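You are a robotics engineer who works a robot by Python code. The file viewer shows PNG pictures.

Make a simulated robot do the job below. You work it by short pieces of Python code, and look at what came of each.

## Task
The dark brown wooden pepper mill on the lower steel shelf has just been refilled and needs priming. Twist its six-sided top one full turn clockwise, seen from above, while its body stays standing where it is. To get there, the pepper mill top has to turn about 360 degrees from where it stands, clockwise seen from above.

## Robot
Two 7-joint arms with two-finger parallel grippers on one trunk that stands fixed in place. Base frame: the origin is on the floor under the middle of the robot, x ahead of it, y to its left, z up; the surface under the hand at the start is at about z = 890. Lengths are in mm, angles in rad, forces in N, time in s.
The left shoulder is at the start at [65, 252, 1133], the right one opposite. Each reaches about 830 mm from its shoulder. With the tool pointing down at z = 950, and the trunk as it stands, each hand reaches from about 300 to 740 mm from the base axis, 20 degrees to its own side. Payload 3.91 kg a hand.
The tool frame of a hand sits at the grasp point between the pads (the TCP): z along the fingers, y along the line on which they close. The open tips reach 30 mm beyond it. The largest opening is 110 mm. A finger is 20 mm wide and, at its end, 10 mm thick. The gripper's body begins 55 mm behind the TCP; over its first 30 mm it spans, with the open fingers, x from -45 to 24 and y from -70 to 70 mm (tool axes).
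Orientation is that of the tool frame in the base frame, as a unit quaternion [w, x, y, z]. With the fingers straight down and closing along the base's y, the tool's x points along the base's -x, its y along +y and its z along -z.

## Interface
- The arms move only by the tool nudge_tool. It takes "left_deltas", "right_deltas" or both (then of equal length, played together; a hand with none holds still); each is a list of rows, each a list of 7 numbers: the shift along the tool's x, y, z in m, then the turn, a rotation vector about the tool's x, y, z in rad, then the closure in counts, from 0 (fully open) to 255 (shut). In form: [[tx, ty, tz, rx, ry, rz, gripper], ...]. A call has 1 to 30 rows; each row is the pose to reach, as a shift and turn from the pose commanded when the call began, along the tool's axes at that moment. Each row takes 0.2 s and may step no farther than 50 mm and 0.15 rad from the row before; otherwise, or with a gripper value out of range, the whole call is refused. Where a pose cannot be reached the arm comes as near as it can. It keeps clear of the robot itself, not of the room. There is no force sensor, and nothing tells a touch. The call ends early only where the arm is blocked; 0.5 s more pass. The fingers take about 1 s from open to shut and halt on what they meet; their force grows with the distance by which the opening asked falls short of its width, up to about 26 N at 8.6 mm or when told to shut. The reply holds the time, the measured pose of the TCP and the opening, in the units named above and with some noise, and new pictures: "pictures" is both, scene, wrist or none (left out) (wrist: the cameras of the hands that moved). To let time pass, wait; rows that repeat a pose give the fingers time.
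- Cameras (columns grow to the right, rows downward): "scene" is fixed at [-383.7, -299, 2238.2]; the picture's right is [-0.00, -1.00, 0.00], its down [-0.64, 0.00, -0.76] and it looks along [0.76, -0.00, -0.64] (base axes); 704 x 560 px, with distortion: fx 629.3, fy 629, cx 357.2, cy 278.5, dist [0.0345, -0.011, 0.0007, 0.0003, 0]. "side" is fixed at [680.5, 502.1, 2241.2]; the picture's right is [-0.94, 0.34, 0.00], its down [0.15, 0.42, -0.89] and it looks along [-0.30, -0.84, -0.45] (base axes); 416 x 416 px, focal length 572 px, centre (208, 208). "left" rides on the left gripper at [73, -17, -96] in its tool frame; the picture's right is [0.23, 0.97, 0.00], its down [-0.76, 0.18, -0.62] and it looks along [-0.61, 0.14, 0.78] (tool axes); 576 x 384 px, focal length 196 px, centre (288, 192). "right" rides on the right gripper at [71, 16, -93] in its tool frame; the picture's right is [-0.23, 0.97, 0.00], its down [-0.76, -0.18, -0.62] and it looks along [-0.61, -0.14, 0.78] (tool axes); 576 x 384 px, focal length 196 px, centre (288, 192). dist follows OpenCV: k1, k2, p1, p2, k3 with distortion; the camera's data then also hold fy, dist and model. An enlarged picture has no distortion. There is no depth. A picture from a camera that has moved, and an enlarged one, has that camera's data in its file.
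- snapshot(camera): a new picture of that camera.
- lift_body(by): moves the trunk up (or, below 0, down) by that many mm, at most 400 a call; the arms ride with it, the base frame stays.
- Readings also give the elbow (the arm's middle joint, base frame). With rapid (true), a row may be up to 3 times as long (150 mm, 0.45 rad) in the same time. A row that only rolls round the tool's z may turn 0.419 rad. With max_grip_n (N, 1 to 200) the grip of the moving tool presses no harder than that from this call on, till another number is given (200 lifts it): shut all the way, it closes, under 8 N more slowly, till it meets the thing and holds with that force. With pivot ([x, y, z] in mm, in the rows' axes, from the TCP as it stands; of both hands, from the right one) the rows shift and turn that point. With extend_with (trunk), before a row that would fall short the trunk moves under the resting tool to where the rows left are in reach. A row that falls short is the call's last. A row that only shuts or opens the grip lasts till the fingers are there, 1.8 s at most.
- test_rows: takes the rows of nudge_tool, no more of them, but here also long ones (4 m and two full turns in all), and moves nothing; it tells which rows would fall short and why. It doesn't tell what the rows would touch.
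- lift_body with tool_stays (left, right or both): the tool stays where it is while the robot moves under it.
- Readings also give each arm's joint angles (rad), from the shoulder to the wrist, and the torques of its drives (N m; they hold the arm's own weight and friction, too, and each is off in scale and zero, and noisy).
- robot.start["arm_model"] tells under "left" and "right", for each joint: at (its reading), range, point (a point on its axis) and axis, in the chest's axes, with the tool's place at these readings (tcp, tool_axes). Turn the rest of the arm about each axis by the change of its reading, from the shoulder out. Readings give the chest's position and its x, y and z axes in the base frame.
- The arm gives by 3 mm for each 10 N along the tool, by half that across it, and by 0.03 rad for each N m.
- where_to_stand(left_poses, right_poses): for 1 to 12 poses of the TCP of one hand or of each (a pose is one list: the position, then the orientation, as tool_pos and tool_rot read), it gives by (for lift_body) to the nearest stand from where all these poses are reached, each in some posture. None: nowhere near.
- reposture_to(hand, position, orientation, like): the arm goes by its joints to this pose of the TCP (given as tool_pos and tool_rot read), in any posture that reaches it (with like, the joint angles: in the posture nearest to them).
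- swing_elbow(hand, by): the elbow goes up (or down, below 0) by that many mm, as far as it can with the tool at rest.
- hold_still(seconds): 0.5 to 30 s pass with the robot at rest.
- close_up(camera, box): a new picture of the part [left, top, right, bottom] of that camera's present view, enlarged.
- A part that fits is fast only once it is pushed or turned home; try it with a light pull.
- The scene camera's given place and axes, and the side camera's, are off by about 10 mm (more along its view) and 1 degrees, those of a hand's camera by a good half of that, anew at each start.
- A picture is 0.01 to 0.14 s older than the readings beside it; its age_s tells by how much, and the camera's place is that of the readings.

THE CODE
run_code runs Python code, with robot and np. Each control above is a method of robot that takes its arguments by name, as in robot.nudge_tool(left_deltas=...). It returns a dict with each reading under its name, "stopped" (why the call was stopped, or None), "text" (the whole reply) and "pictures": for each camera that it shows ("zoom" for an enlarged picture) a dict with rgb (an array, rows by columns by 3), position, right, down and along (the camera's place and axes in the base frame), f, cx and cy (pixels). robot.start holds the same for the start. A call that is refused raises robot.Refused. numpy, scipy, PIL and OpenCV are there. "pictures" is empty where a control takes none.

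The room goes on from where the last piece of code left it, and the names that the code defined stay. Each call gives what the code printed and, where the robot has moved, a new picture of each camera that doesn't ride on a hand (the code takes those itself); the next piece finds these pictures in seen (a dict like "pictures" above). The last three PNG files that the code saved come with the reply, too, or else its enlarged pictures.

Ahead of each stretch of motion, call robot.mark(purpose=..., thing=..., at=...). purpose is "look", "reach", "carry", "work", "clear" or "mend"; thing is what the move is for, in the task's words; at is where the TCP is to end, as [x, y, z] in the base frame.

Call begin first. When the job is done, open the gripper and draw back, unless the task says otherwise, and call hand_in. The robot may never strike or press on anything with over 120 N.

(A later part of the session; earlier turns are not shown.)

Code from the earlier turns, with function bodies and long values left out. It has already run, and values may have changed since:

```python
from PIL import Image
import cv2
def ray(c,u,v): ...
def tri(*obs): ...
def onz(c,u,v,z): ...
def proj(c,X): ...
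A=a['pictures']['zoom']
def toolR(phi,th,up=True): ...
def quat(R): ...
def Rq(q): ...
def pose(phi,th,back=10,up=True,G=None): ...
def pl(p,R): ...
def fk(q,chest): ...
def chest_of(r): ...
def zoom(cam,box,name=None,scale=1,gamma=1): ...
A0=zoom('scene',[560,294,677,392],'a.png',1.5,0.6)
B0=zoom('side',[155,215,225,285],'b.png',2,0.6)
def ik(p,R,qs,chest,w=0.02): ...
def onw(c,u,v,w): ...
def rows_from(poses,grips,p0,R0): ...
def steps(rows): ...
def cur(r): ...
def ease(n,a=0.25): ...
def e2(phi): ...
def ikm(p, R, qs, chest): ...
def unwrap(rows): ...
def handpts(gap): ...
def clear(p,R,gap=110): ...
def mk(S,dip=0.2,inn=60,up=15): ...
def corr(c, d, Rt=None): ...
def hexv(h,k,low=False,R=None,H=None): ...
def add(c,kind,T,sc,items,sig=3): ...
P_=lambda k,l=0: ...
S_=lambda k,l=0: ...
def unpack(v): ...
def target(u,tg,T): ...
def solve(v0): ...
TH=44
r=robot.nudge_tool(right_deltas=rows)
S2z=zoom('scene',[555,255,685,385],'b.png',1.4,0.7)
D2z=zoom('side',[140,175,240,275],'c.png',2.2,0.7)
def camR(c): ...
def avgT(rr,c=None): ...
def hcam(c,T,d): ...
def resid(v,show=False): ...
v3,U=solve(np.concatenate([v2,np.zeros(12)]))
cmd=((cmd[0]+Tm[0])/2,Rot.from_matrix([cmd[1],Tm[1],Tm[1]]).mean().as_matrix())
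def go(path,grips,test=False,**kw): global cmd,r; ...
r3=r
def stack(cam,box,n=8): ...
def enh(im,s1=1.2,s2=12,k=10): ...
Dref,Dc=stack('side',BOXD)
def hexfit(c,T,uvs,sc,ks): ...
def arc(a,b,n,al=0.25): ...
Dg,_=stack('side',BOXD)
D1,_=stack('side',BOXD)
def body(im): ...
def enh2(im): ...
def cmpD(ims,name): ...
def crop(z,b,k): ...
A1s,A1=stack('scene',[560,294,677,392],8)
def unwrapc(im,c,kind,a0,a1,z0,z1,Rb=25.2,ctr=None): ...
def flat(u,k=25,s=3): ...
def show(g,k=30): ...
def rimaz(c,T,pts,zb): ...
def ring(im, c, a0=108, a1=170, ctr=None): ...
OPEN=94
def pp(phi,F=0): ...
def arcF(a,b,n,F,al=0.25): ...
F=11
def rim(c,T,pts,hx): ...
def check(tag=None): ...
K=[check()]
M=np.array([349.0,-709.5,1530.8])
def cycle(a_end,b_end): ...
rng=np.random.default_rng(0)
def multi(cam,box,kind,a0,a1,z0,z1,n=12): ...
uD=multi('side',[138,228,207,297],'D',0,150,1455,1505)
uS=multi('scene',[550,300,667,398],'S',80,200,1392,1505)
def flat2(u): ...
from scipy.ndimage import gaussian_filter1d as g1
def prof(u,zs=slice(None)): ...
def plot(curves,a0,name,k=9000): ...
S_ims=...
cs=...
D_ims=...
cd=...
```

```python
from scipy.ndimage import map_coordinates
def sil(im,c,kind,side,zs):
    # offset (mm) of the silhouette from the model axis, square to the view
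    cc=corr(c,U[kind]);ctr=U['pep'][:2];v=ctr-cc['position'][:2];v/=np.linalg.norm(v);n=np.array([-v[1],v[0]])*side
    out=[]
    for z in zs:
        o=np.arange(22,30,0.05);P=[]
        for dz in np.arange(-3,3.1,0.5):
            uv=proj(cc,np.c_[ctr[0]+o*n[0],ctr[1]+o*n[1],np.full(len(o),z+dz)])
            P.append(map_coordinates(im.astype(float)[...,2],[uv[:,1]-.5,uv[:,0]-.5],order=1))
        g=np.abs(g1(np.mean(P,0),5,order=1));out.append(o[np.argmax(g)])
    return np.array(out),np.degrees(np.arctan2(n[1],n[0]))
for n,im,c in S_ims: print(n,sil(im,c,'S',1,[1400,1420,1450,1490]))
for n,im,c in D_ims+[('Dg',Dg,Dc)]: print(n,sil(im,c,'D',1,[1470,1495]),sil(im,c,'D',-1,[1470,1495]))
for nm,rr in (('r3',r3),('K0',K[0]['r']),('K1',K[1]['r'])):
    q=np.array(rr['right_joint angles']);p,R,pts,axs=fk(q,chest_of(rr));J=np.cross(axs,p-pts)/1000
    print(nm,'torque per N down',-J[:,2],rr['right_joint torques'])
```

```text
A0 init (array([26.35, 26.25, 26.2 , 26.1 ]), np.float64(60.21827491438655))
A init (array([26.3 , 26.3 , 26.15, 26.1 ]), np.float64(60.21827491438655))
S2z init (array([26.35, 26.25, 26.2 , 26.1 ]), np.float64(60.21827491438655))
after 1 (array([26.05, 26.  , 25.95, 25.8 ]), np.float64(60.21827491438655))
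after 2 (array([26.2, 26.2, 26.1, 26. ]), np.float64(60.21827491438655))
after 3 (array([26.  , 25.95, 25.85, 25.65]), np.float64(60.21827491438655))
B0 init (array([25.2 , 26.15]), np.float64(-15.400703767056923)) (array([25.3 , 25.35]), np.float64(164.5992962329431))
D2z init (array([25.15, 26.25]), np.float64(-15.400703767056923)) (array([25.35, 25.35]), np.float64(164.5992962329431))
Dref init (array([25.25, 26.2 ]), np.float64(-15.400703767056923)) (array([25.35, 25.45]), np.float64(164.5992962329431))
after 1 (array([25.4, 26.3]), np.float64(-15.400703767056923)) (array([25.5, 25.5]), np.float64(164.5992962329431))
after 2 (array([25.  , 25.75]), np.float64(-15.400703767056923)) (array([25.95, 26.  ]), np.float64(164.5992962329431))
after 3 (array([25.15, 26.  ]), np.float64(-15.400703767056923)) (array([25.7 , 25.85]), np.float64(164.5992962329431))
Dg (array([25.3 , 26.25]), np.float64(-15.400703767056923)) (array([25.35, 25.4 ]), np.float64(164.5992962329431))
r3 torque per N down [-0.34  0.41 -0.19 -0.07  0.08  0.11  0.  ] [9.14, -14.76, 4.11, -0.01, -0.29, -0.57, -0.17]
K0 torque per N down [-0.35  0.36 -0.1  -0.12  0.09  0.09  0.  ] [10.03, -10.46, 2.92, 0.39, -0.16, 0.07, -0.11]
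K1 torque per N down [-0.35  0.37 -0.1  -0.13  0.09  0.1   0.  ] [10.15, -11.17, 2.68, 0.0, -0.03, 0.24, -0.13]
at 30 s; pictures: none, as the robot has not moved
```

```python
def pd(phi,d):
    # grip pose commanded d mm lower (bearing down); small pitch makes up for the wrist's give
    return pose(phi,TH+0.09*max(d,0),15,G=M+[0,0,-d]-e2(phi)*0.12*max(d,0))
def arcD(a,b,n,d,al=0.25): return [pd(a+(b-a)*s,d) for s in ease(n,al)]
path=[pd(92.5,0),pd(92.5,-2.2),pd(92.5,-2.2)]+arcD(92.5,110.7,5,-2.2)
robot.mark(purpose="mend",thing="pepper mill body",at=[round(float(x)) for x in path[-1][0]])
go(path,[255]*len(path))
K.append(check())
```

```text
t 31.6 stopped None gap 54.3 err [-0.49 -0.96 -0.5 ] [-0.01 -0.02 -0.14] q [2.686, 1.0, -1.693, 0.918, -2.351, 1.913, 0.613] tau [11.67, -14.72, 4.36, 0.81, -0.44, -0.72, -0.28] [-20.2, -0.1, 1264.5]
at 32 s; pictures: scene, side, a.png
```

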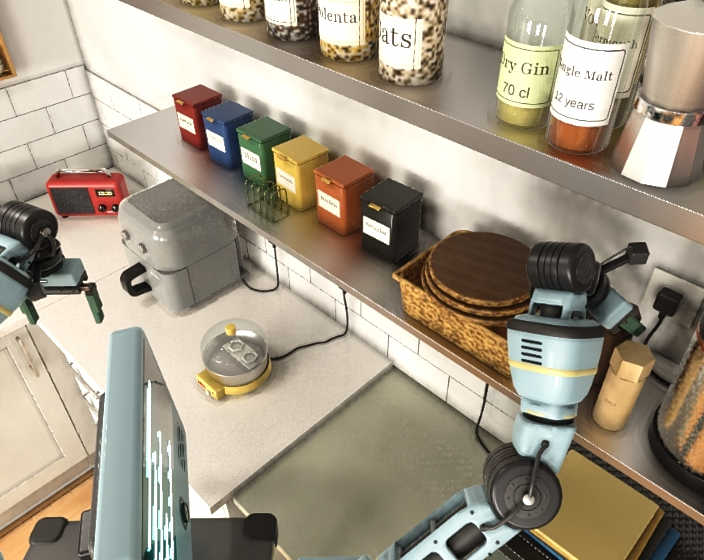

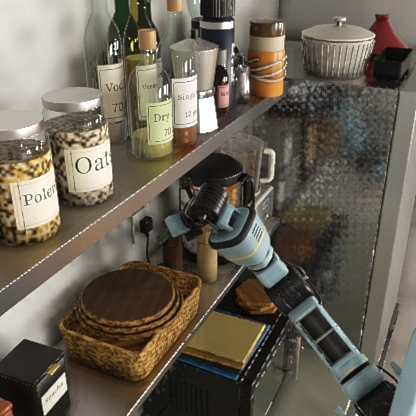

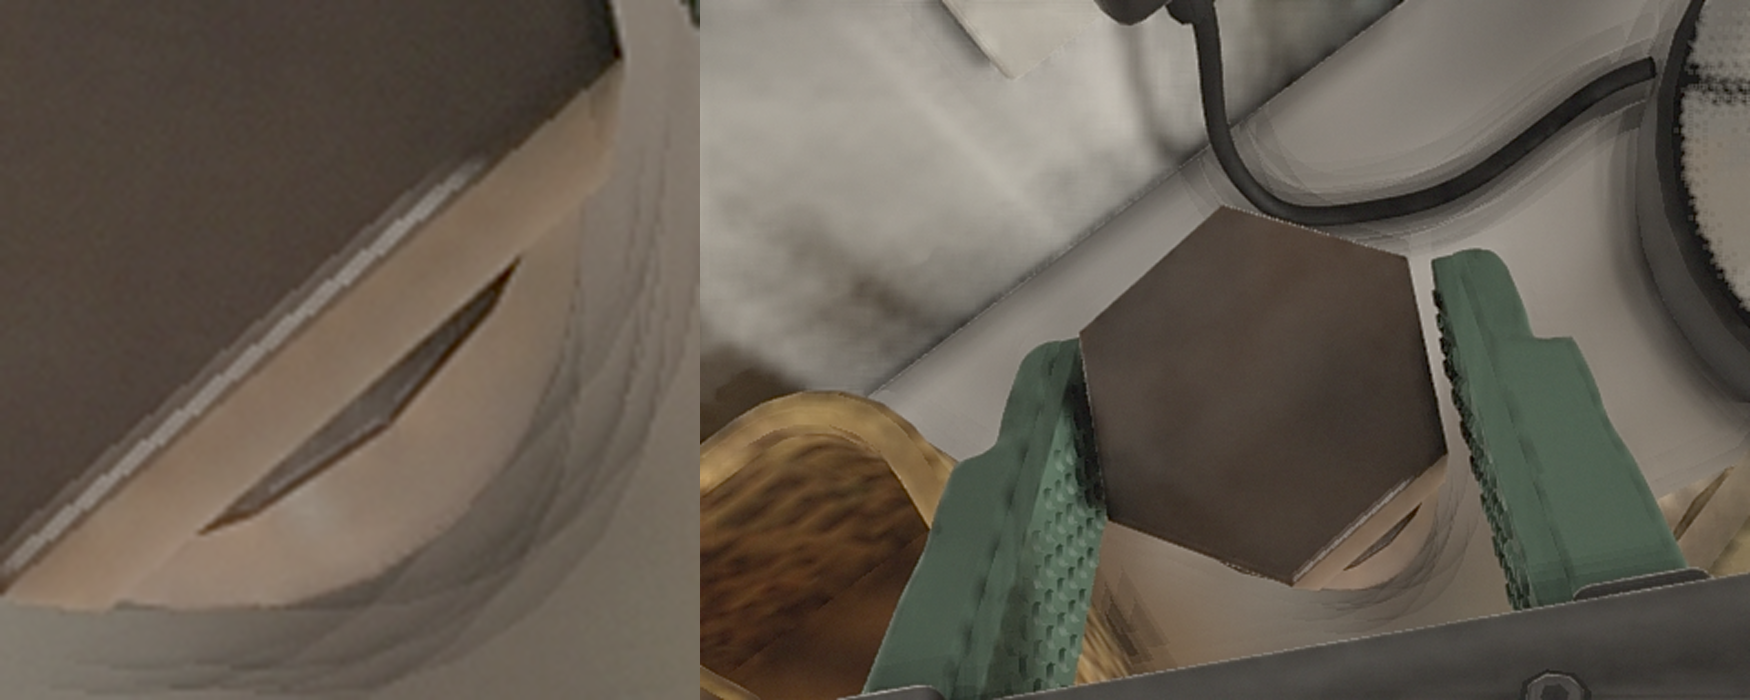

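```python
D=5.5
path=[pd(110.7,0),pd(110.7,2.5),pd(110.7,D),pd(110.7,D)]+arcD(110.7,90.5,5,D)
robot.mark(purpose="work",thing="pepper mill top",at=[round(float(x)) for x in path[-1][0]])
go(path,[255]*len(path))
K.append(check())
def tilt(k):
    print('S',sil(k['A'],A0,'S',1,[1400,1420,1450,1490])[0],'D',sil(k['D'],Dc,'D',1,[1470,1495])[0],sil(k['D'],Dc,'D',-1,[1470,1495])[0])
tilt(K[-1])
cs=[('init',prof(unwrapc(S2z['rgb'],S2z,'S',75,160,1415,1500,25.5))),('now',prof(unwrapc(K[-1]['A'],A0,'S',75,160,1415,1500,25.5)))]
plot(cs,75,'b.png',3000)
```

```text
t 33.9 stopped None gap 54.3 err [-0.92  2.77  5.74] [-0.87 -0.26  0.15] q [2.634, 0.867, -1.792, 0.735, -2.445, 1.963, 0.836] tau [7.86, -8.13, 3.04, -0.61, 1.4, 1.2, -0.18] [-20.4, 0.5, 1263.9]
S [26.6  26.75 27.   27.3 ] D [24.2 25. ] [26.3 26.6]
at 34 s; pictures: scene, side, a.png, b.png
```

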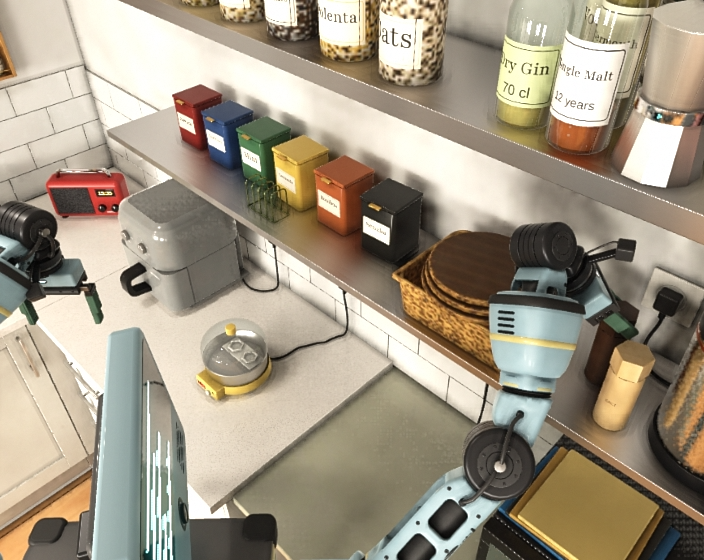

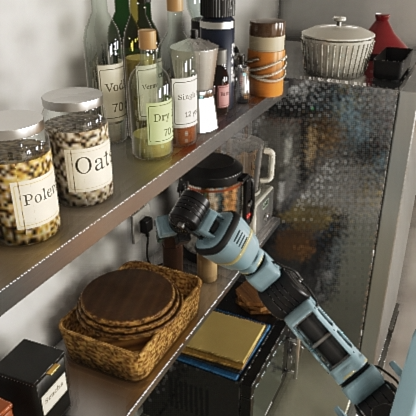

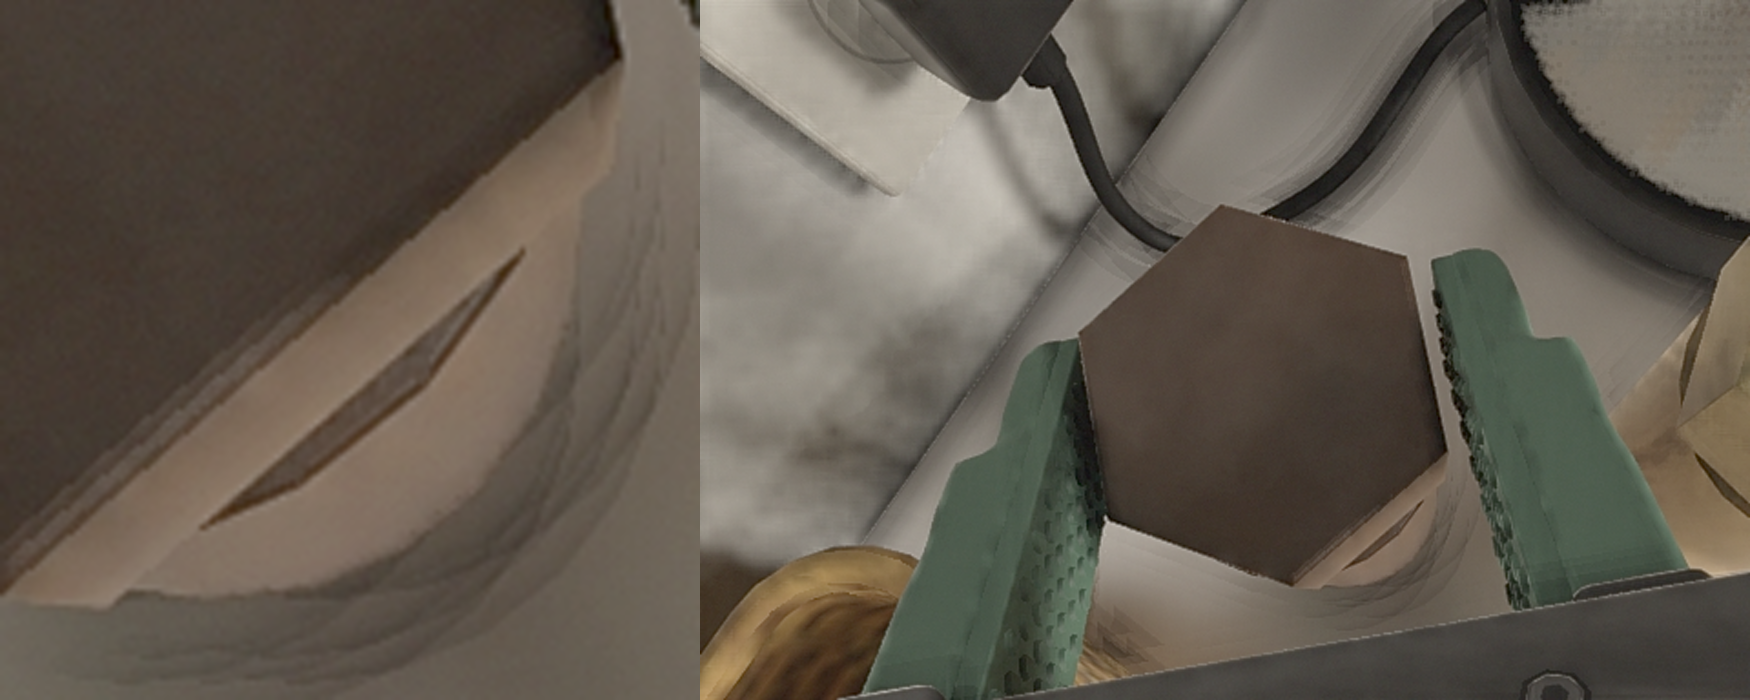

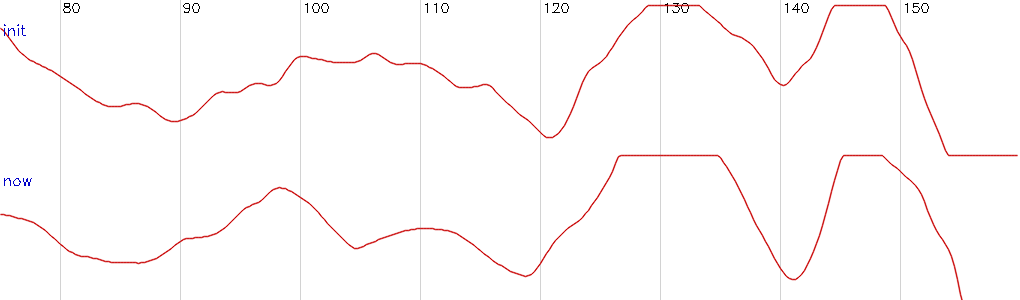

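```python
rim(K[-2]['Hb'],pose(110.7,TH,15),[(388,424),(494,303)],[(111,609),(614,176)])
rim(K[-1]['Hb'],pose(90.5,TH,15),[(302,485),(428,383)],[(108,606),(613,173)])
def pd(phi,d):
    return pose(phi,TH+0.14*max(d,0),15,G=M+[0,0,-d]-e2(phi)*0.40*max(d,0))
D=5.0
def cycle(a_end,b_end):
    a0=a_end+60
    # take the push off, open, swing back
    path=[pd(a_end,2),pd(a_end,0),pd(a_end,0),pd(a_end,0)]+arc(a_end,a0,10,0.22)
    robot.mark(purpose="reach",thing="pepper mill top",at=[round(float(x)) for x in path[-1][0]])
    go(path,[255]*3+[OPEN]*(len(path)-3))
    if r['stopped'] or np.linalg.norm(cur(r)[0]-cmd[0])>3.5: print('halt');return False
    global Hopen
    Hopen=zoom('right',[250,125,346,221],None)
    n=int(round((a0-b_end)/4.6))
    path=[cmd,pd(a0,D/2),pd(a0,D),pd(a0,D)]+arcD(a0,b_end,n,D,0.2)
    robot.mark(purpose="work",thing="pepper mill top",at=[round(float(x)) for x in path[-1][0]])
    go(path,[255]*len(path))
    K.append(check());tilt(K[-1])
    cs=[('init',prof(unwrapc(S2z['rgb'],S2z,'S',75,160,1415,1500,25.5))),('now',prof(unwrapc(K[-1]['A'],A0,'S',75,160,1415,1500,25.5)))]
    plot(cs,75,'b.png',3000)
    Image.fromarray(crop(Hopen['rgb'],(270,230,410,370),5)).save('c.png')
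cycle(90.5,92.5)
```

```text
ctr [ 348.8  -709.11] rim az [141.2 156.2] mod15 [6.2 6.2] hex [111.2 171.2]
ctr [ 349.   -709.28] rim az [111.1 126.2] mod15 [6.1 6.2] hex [ 90.9 150.9]
t 37.1 stopped None gap 69.0 err [ 0.18  0.02 -0.56] [ 0.12  0.07 -0.27] q [2.749, 1.108, -1.557, 0.874, -2.025, 1.803, 0.026] tau [9.05, -16.42, 3.69, 1.93, 0.11, -0.82, -0.18] [-19.4, -0.1, 1263.1]
t 41.2 stopped None gap 54.3 err [-1.05  2.51  5.62] [-0.55 -0.21  0.29] q [2.646, 0.876, -1.789, 0.74, -2.428, 1.955, 0.806] tau [8.09, -9.15, 2.4, -0.93, 0.69, 0.77, -0.09] [-20.2, 0.0, 1264.6]
S [26.55 26.55 26.45 26.4 ] D [24.5 25.4] [26.1 26.2]
at 41 s; pictures: scene, side, a.png, b.png, c.png
```

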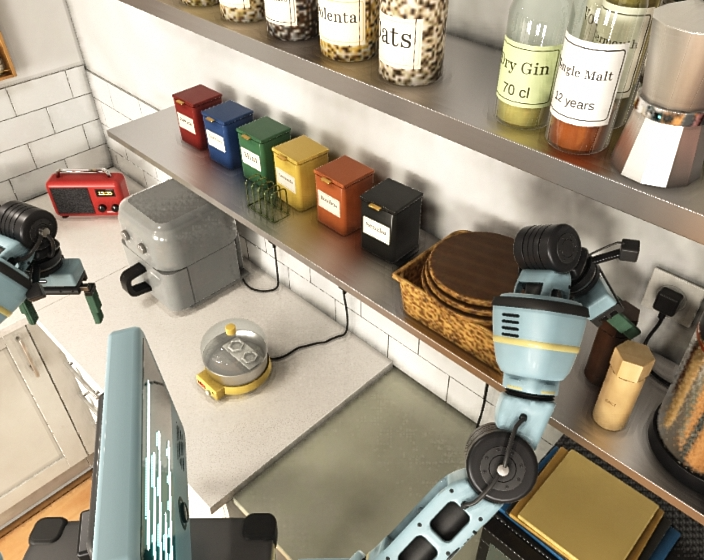

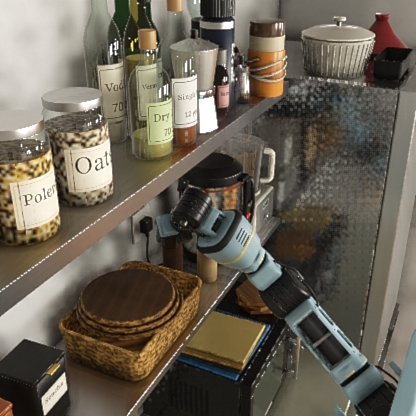

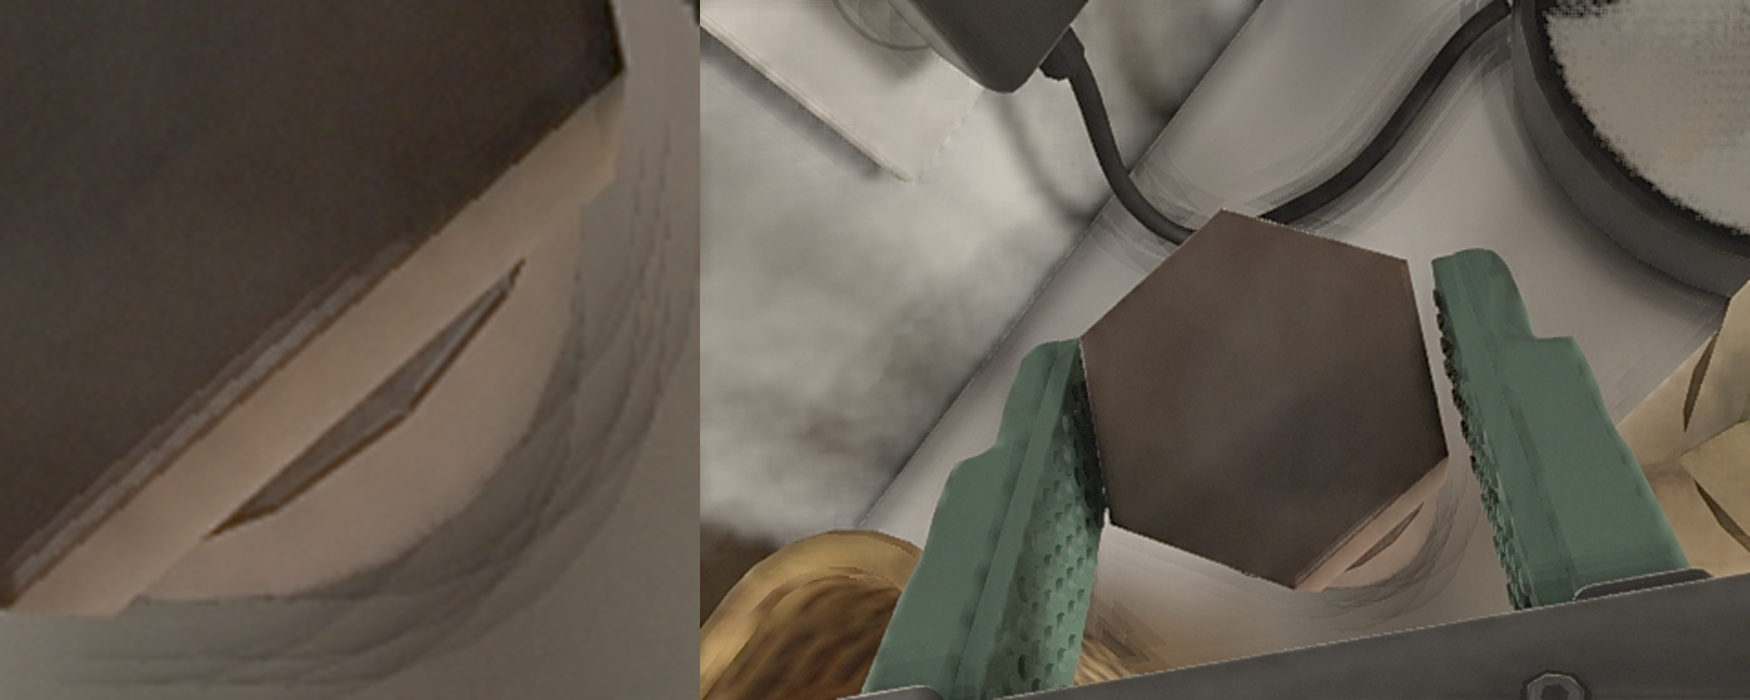

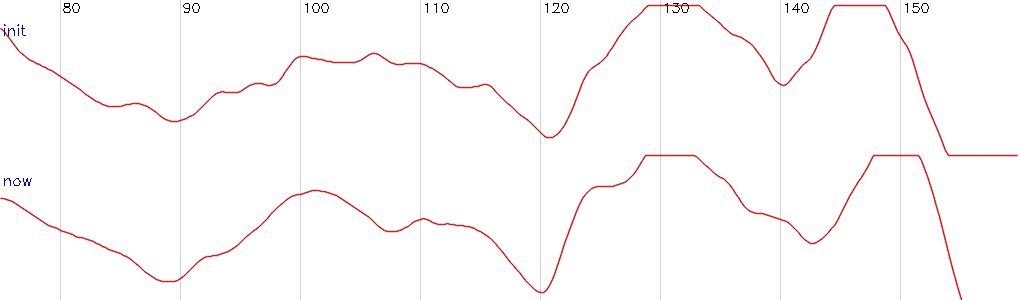

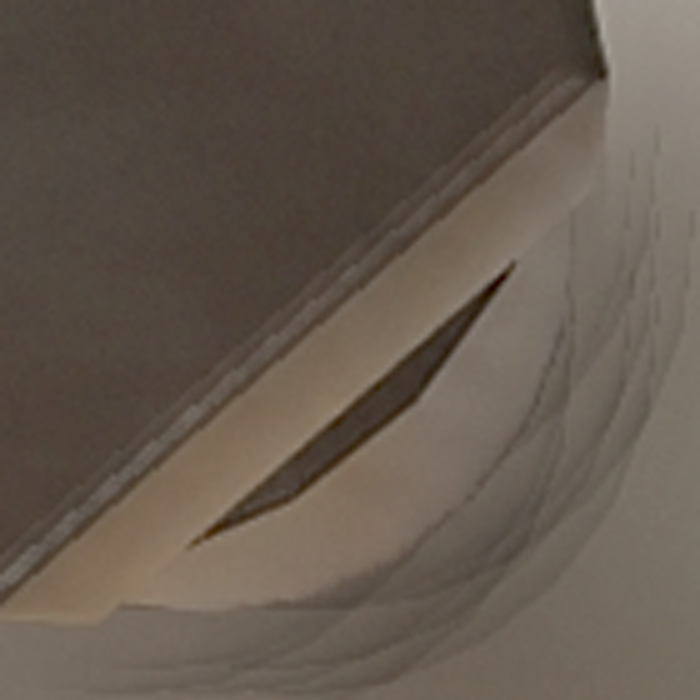

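```python
rim(K[-1]['Hb'],pose(92.5,TH,15),[(277,512),(410,412)],[(117,614),(616,178)])
M=np.array([348.8,-709.2,1530.8])
cycle(92.5,94.5)
```

```text
ctr [ 348.91 -708.76] rim az [110.1 125.6] mod15 [5.1 5.6] hex [ 93.5 153.5]
t 44.4 stopped None gap 69.6 err [-1.17 -1.19  1.04] [ 0.21  0.13 -0.19] q [2.758, 1.107, -1.555, 0.855, -2.005, 1.805, -0.01] tau [8.65, -17.04, 3.62, 2.13, 0.12, -0.63, -0.15] [-19.2, -0.8, 1265.3]
t 48.3 stopped None gap 54.3 err [-0.87  2.47  5.07] [-0.34 -0.18  0.11] q [2.7, 0.888, -1.822, 0.763, -2.391, 1.951, 0.791] tau [8.23, -9.28, 2.26, -0.86, 0.29, 0.38, -0.02] [-15.6, 0.4, 1260.9]
S [27.15 27.1  27.   26.9 ] D [24.55 25.45] [26.2  26.35]
at 49 s; pictures: scene, side, a.png, b.png, c.png
```

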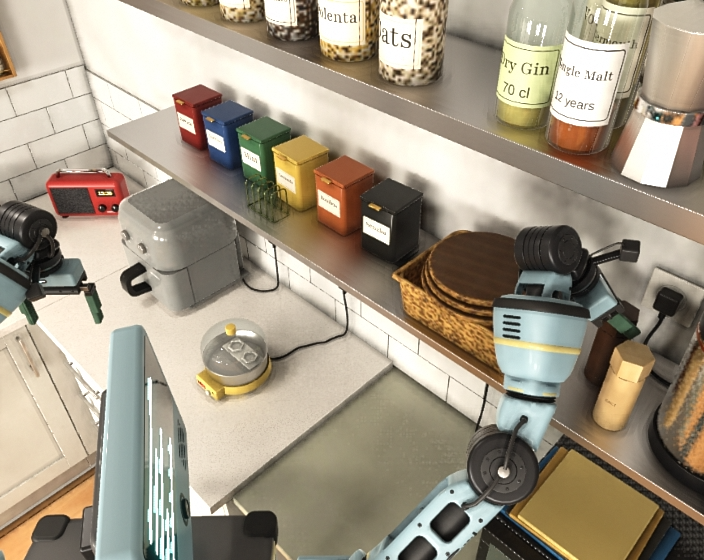

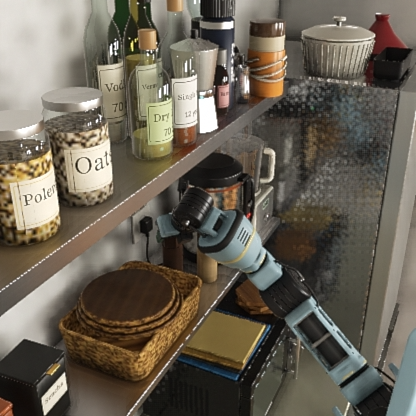

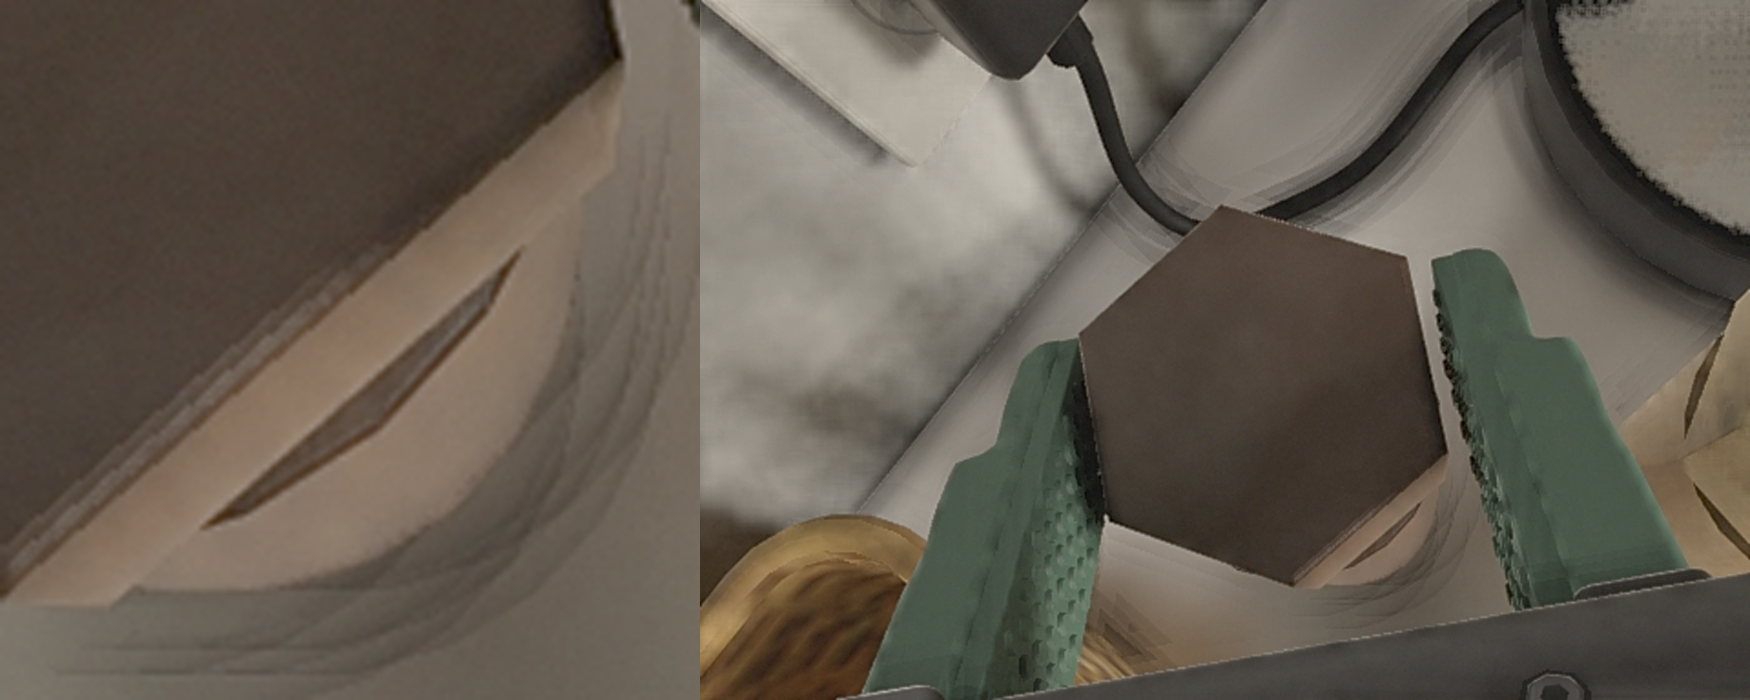

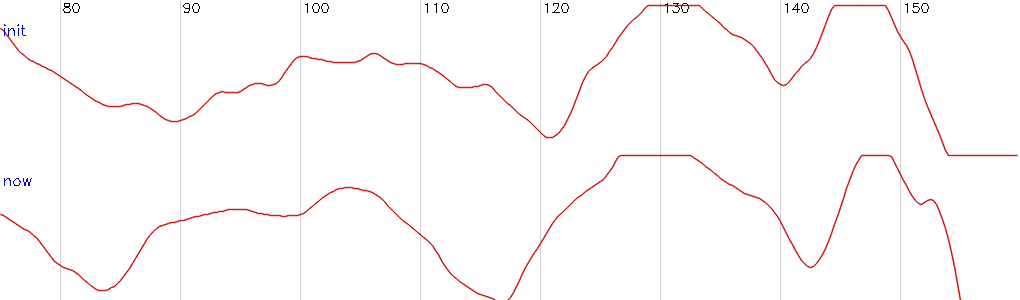

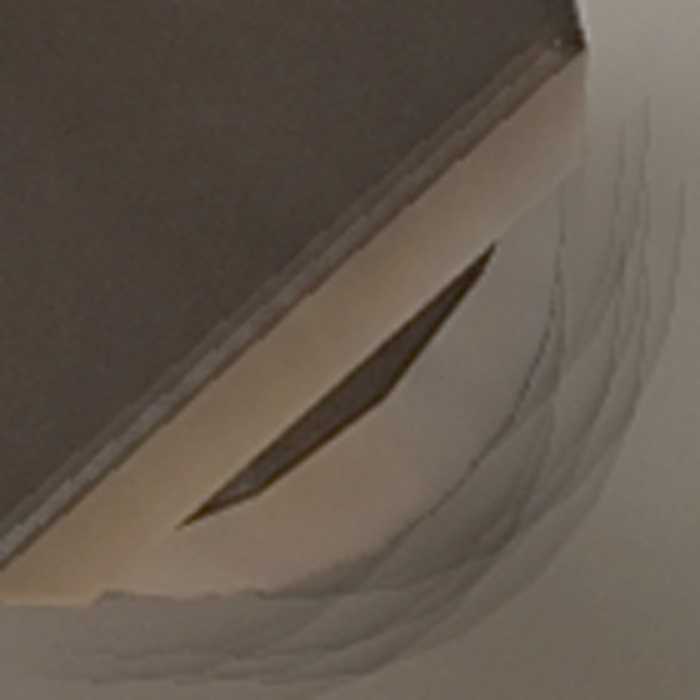

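```python
rim(K[-1]['Hb'],pose(94.5,TH,15),[(380,427),(487,313)],[(110,605),(612,172)])
D=5.5
cycle(94.5,96.5)
```

```text
ctr [ 348.77 -708.91] rim az [124.2 138.7] mod15 [4.2 3.7] hex [ 95.1 155.1]
t 52.7 stopped None gap 69.4 err [-0.8   0.73  0.72] [ 0.01 -0.03 -0.04] q [2.773, 1.107, -1.588, 0.843, -1.962, 1.789, -0.042] tau [7.98, -16.82, 3.82, 2.06, 0.18, -0.85, -0.24] [-21.1, 0.5, 1264.1]
t 56.6 stopped None gap 54.1 err [-1.1   3.09  5.01] [-0.41  0.07 -0.23] q [2.646, 0.904, -1.758, 0.784, -2.423, 1.953, 0.77] tau [7.58, -9.96, 3.03, -1.08, 0.82, 0.93, -0.08] [-22.3, 1.6, 1265.0]
S [27.7  27.6  27.45 27.25] D [25.05 25.95] [25.85 25.95]
at 57 s; pictures: scene, side, a.png, b.png, c.png
```

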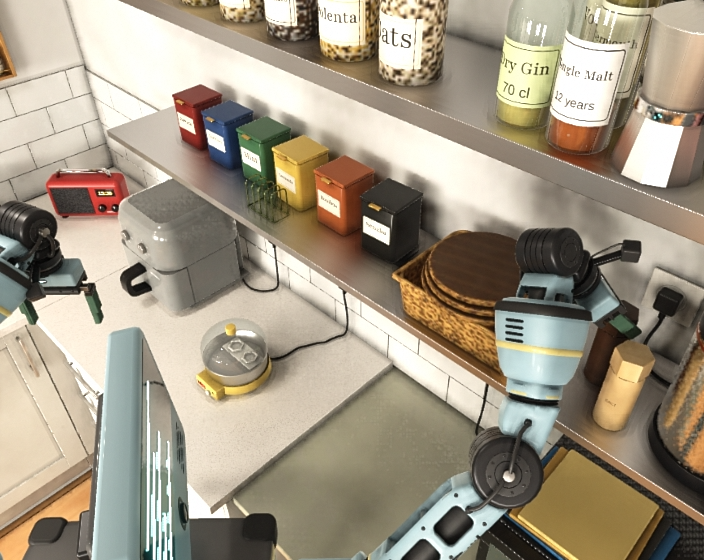

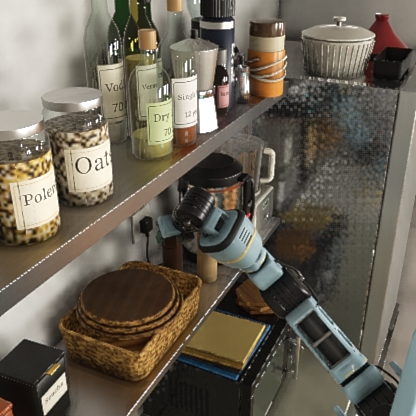

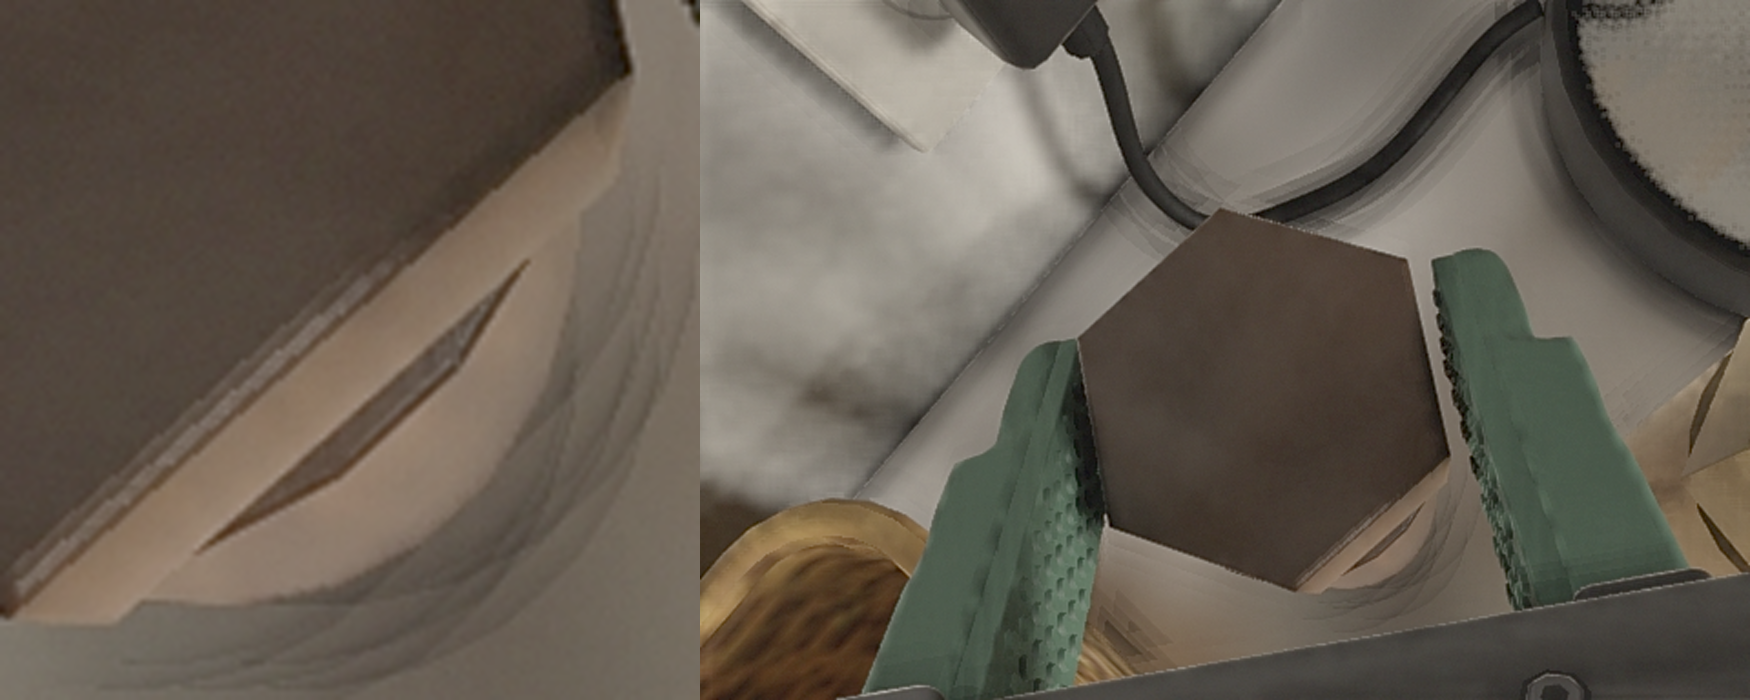

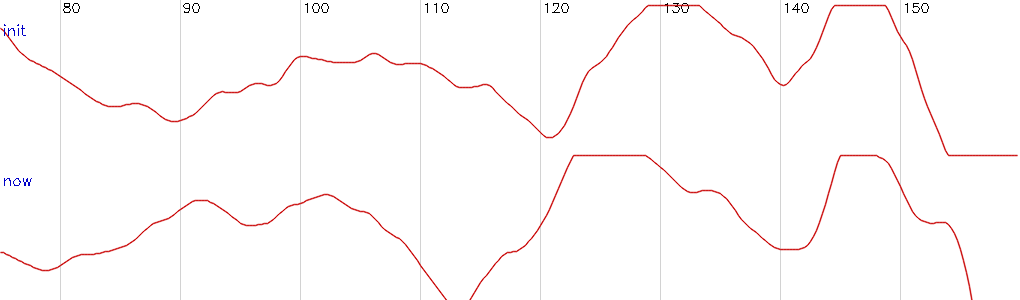

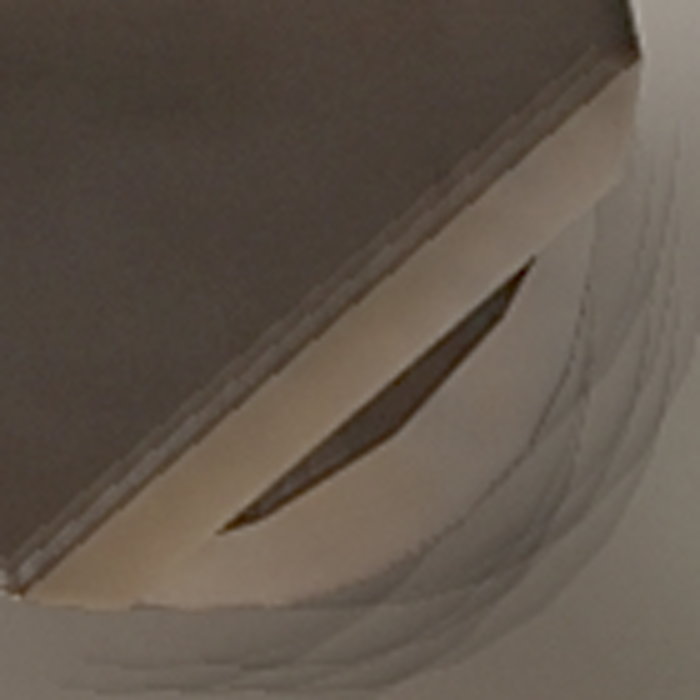

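```python
rim(K[-1]['Hb'],pose(96.5,TH,15),[(340,476),(458,367)],[(118,624),(618,178)])
h,e=hexfit(K[-1]['Hz'],avgT(r,K[-1]['Hz']),np.array([(410,525),(598,590),(750,456),(709,260),(521,207),(378,337)])*2*576/1050,2,range(6));print(h,e)
```

```text
ctr [ 348.97 -708.32] rim az [121.6 136.4] mod15 [1.6 1.4] hex [ 98.  158.1]
[ 348.19 -706.73 1540.59   37.37] 2.6492959503842712
at 57 s; pictures: none, as the robot has not moved
```

```python
M=np.array([348.8,-708.5,1530.8])
D=5.5
cycle(96.5,104.5)
```

```text
t 60.0 stopped None gap 69.4 err [0.79 0.1  0.12] [ 0.01 -0.15 -0.09] q [2.766, 1.107, -1.567, 0.831, -1.953, 1.792, -0.073] tau [7.59, -16.16, 3.01, 2.69, 0.08, -0.75, -0.18] [-19.3, -0.5, 1264.3]
t 64.0 stopped None gap 54.5 err [-0.23 -0.08 -0.49] [ 0.13 -0.06  0.09] q [2.745, 0.967, -1.822, 0.88, -2.307, 1.92, 0.705] tau [11.57, -15.28, 4.39, 1.02, -0.48, -0.69, -0.18] [-16.1, 0.6, 1260.7]
S [22.5  26.75 22.7  22.35] D [25.95 26.85] [24.65 23.9 ]
at 64 s; pictures: scene, side, a.png, b.png, c.png
```

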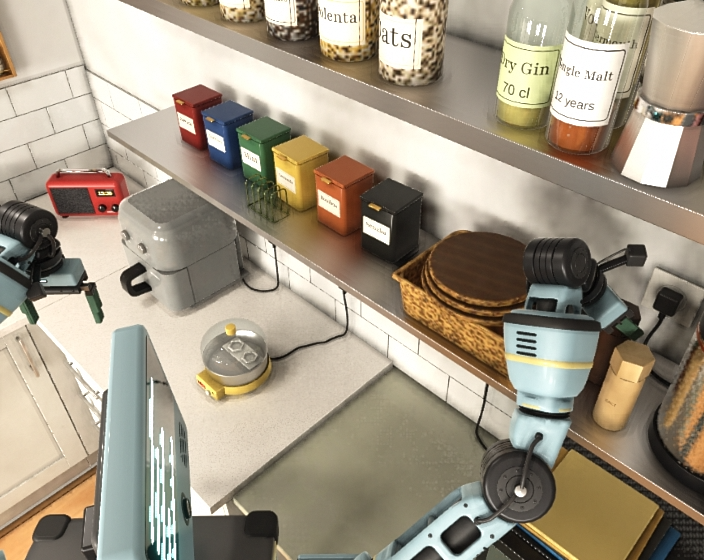

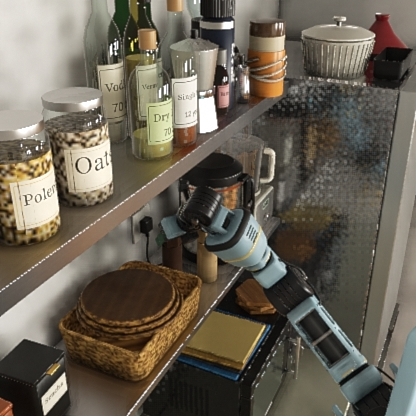

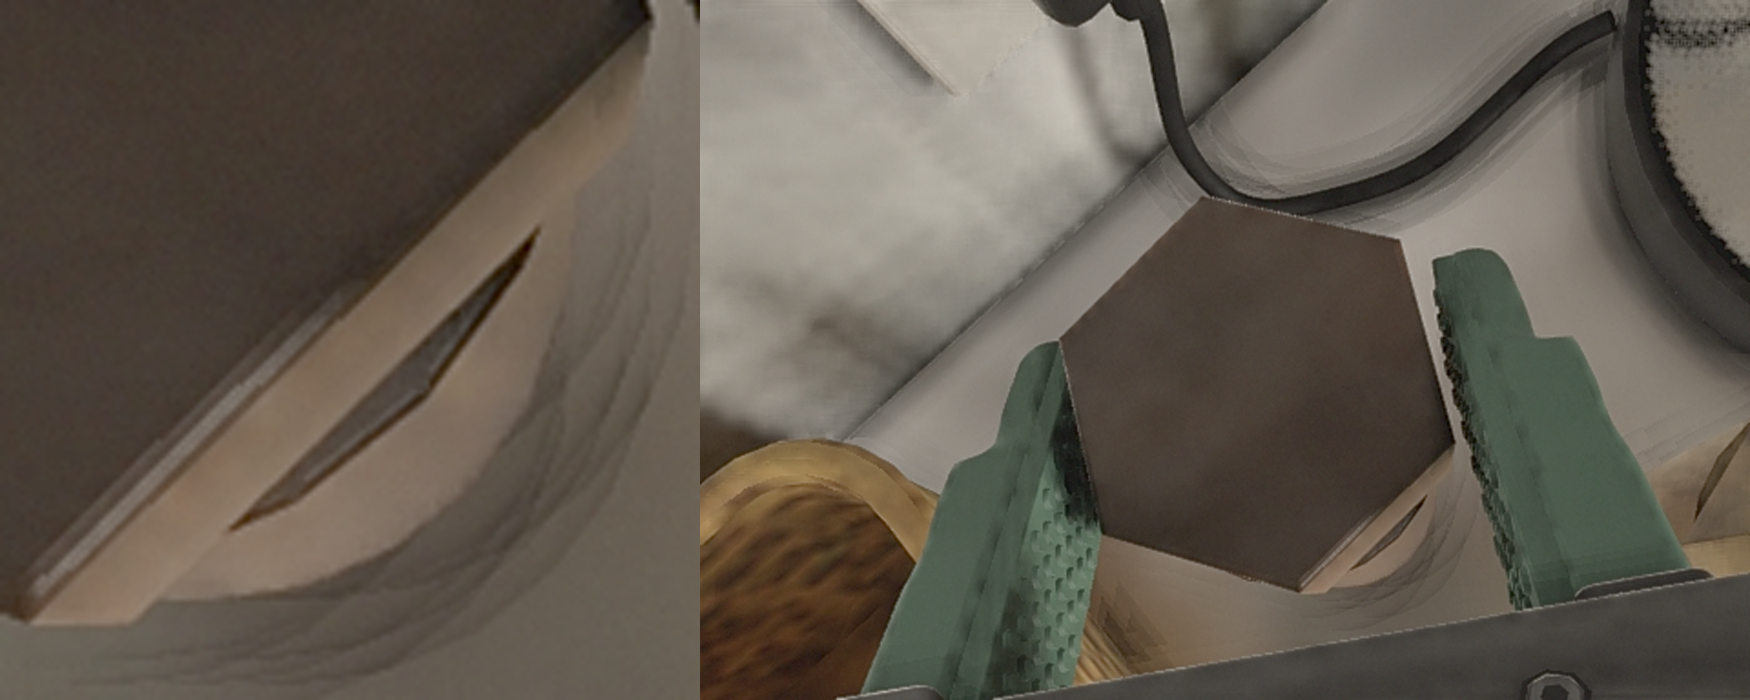

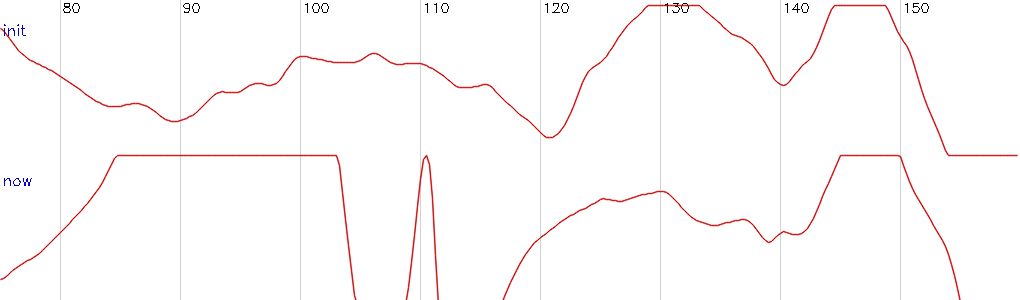

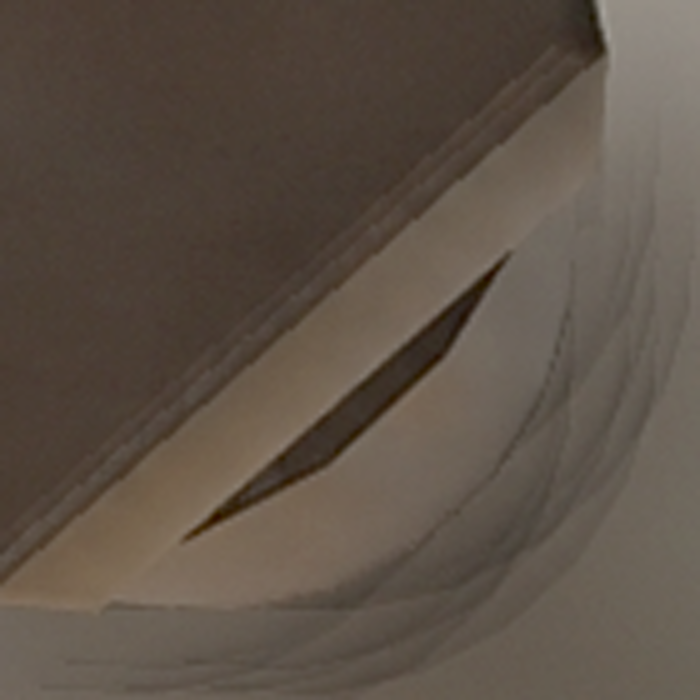

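```python
Tn=avgT(r,K[-1]['Hz'])
rim(K[-1]['Hb'],Tn,[(297,502),(425,397)],[(133,623),(636,140)])
rim(Hopen,pose(156.5,TH,15),[(327,467),(444,356)],[(100,610),(598,172)])
h,e=hexfit(K[-1]['Hz'],Tn,np.array([(402,533),(600,591),(755,441),(700,240),(503,195),(359,341)])*2*576/1050,2,range(6));print(h,e)
ctr=np.array([349.6,-708.6,0,0])
def multi2(cam,box,kind,a0,a1,z0,z1,n,ctr):
    us=[]
    for i in range(n):
        b=np.array(box,float)+np.tile(rng.uniform(-8,8,2),2);z=zoom(cam,b)
        us.append(unwrapc(z['rgb'],z,kind,a0,a1,z0,z1,25.5,ctr))
    return np.mean(us,0)
uDn=multi2('side',[138,228,207,297],'D',15,135,1462,1500,10,ctr)
cd=[(n,prof(unwrapc(im,c,'D',15,135,1462,1500,25.5))) for n,im,c in [('B0',B0['rgb'],B0),('D2z',D2z['rgb'],D2z),('Dref',Dref,Dc),('Dg',Dg,Dc),('restored',K[2]['D'],Dc),('-4',K[-2]['D'],Dc)]]+[('now',prof(uDn))]
plot(cd,15,'a.png',3500)
zoom('scene',[560,294,677,392],'b.png',1.5,0.6);
```

```text
ctr [ 348.94 -709.26] rim az [125.2 139.9] mod15 [5.2 4.9] hex [108.2 168.2]
ctr [ 348.71 -707.69] rim az [181.6 196.5] mod15 [1.6 1.5] hex [157.6 217.6]
[ 348.62 -709.05 1540.88   48.53] 2.032838504314384
at 64 s; pictures: a.png, b.png
```

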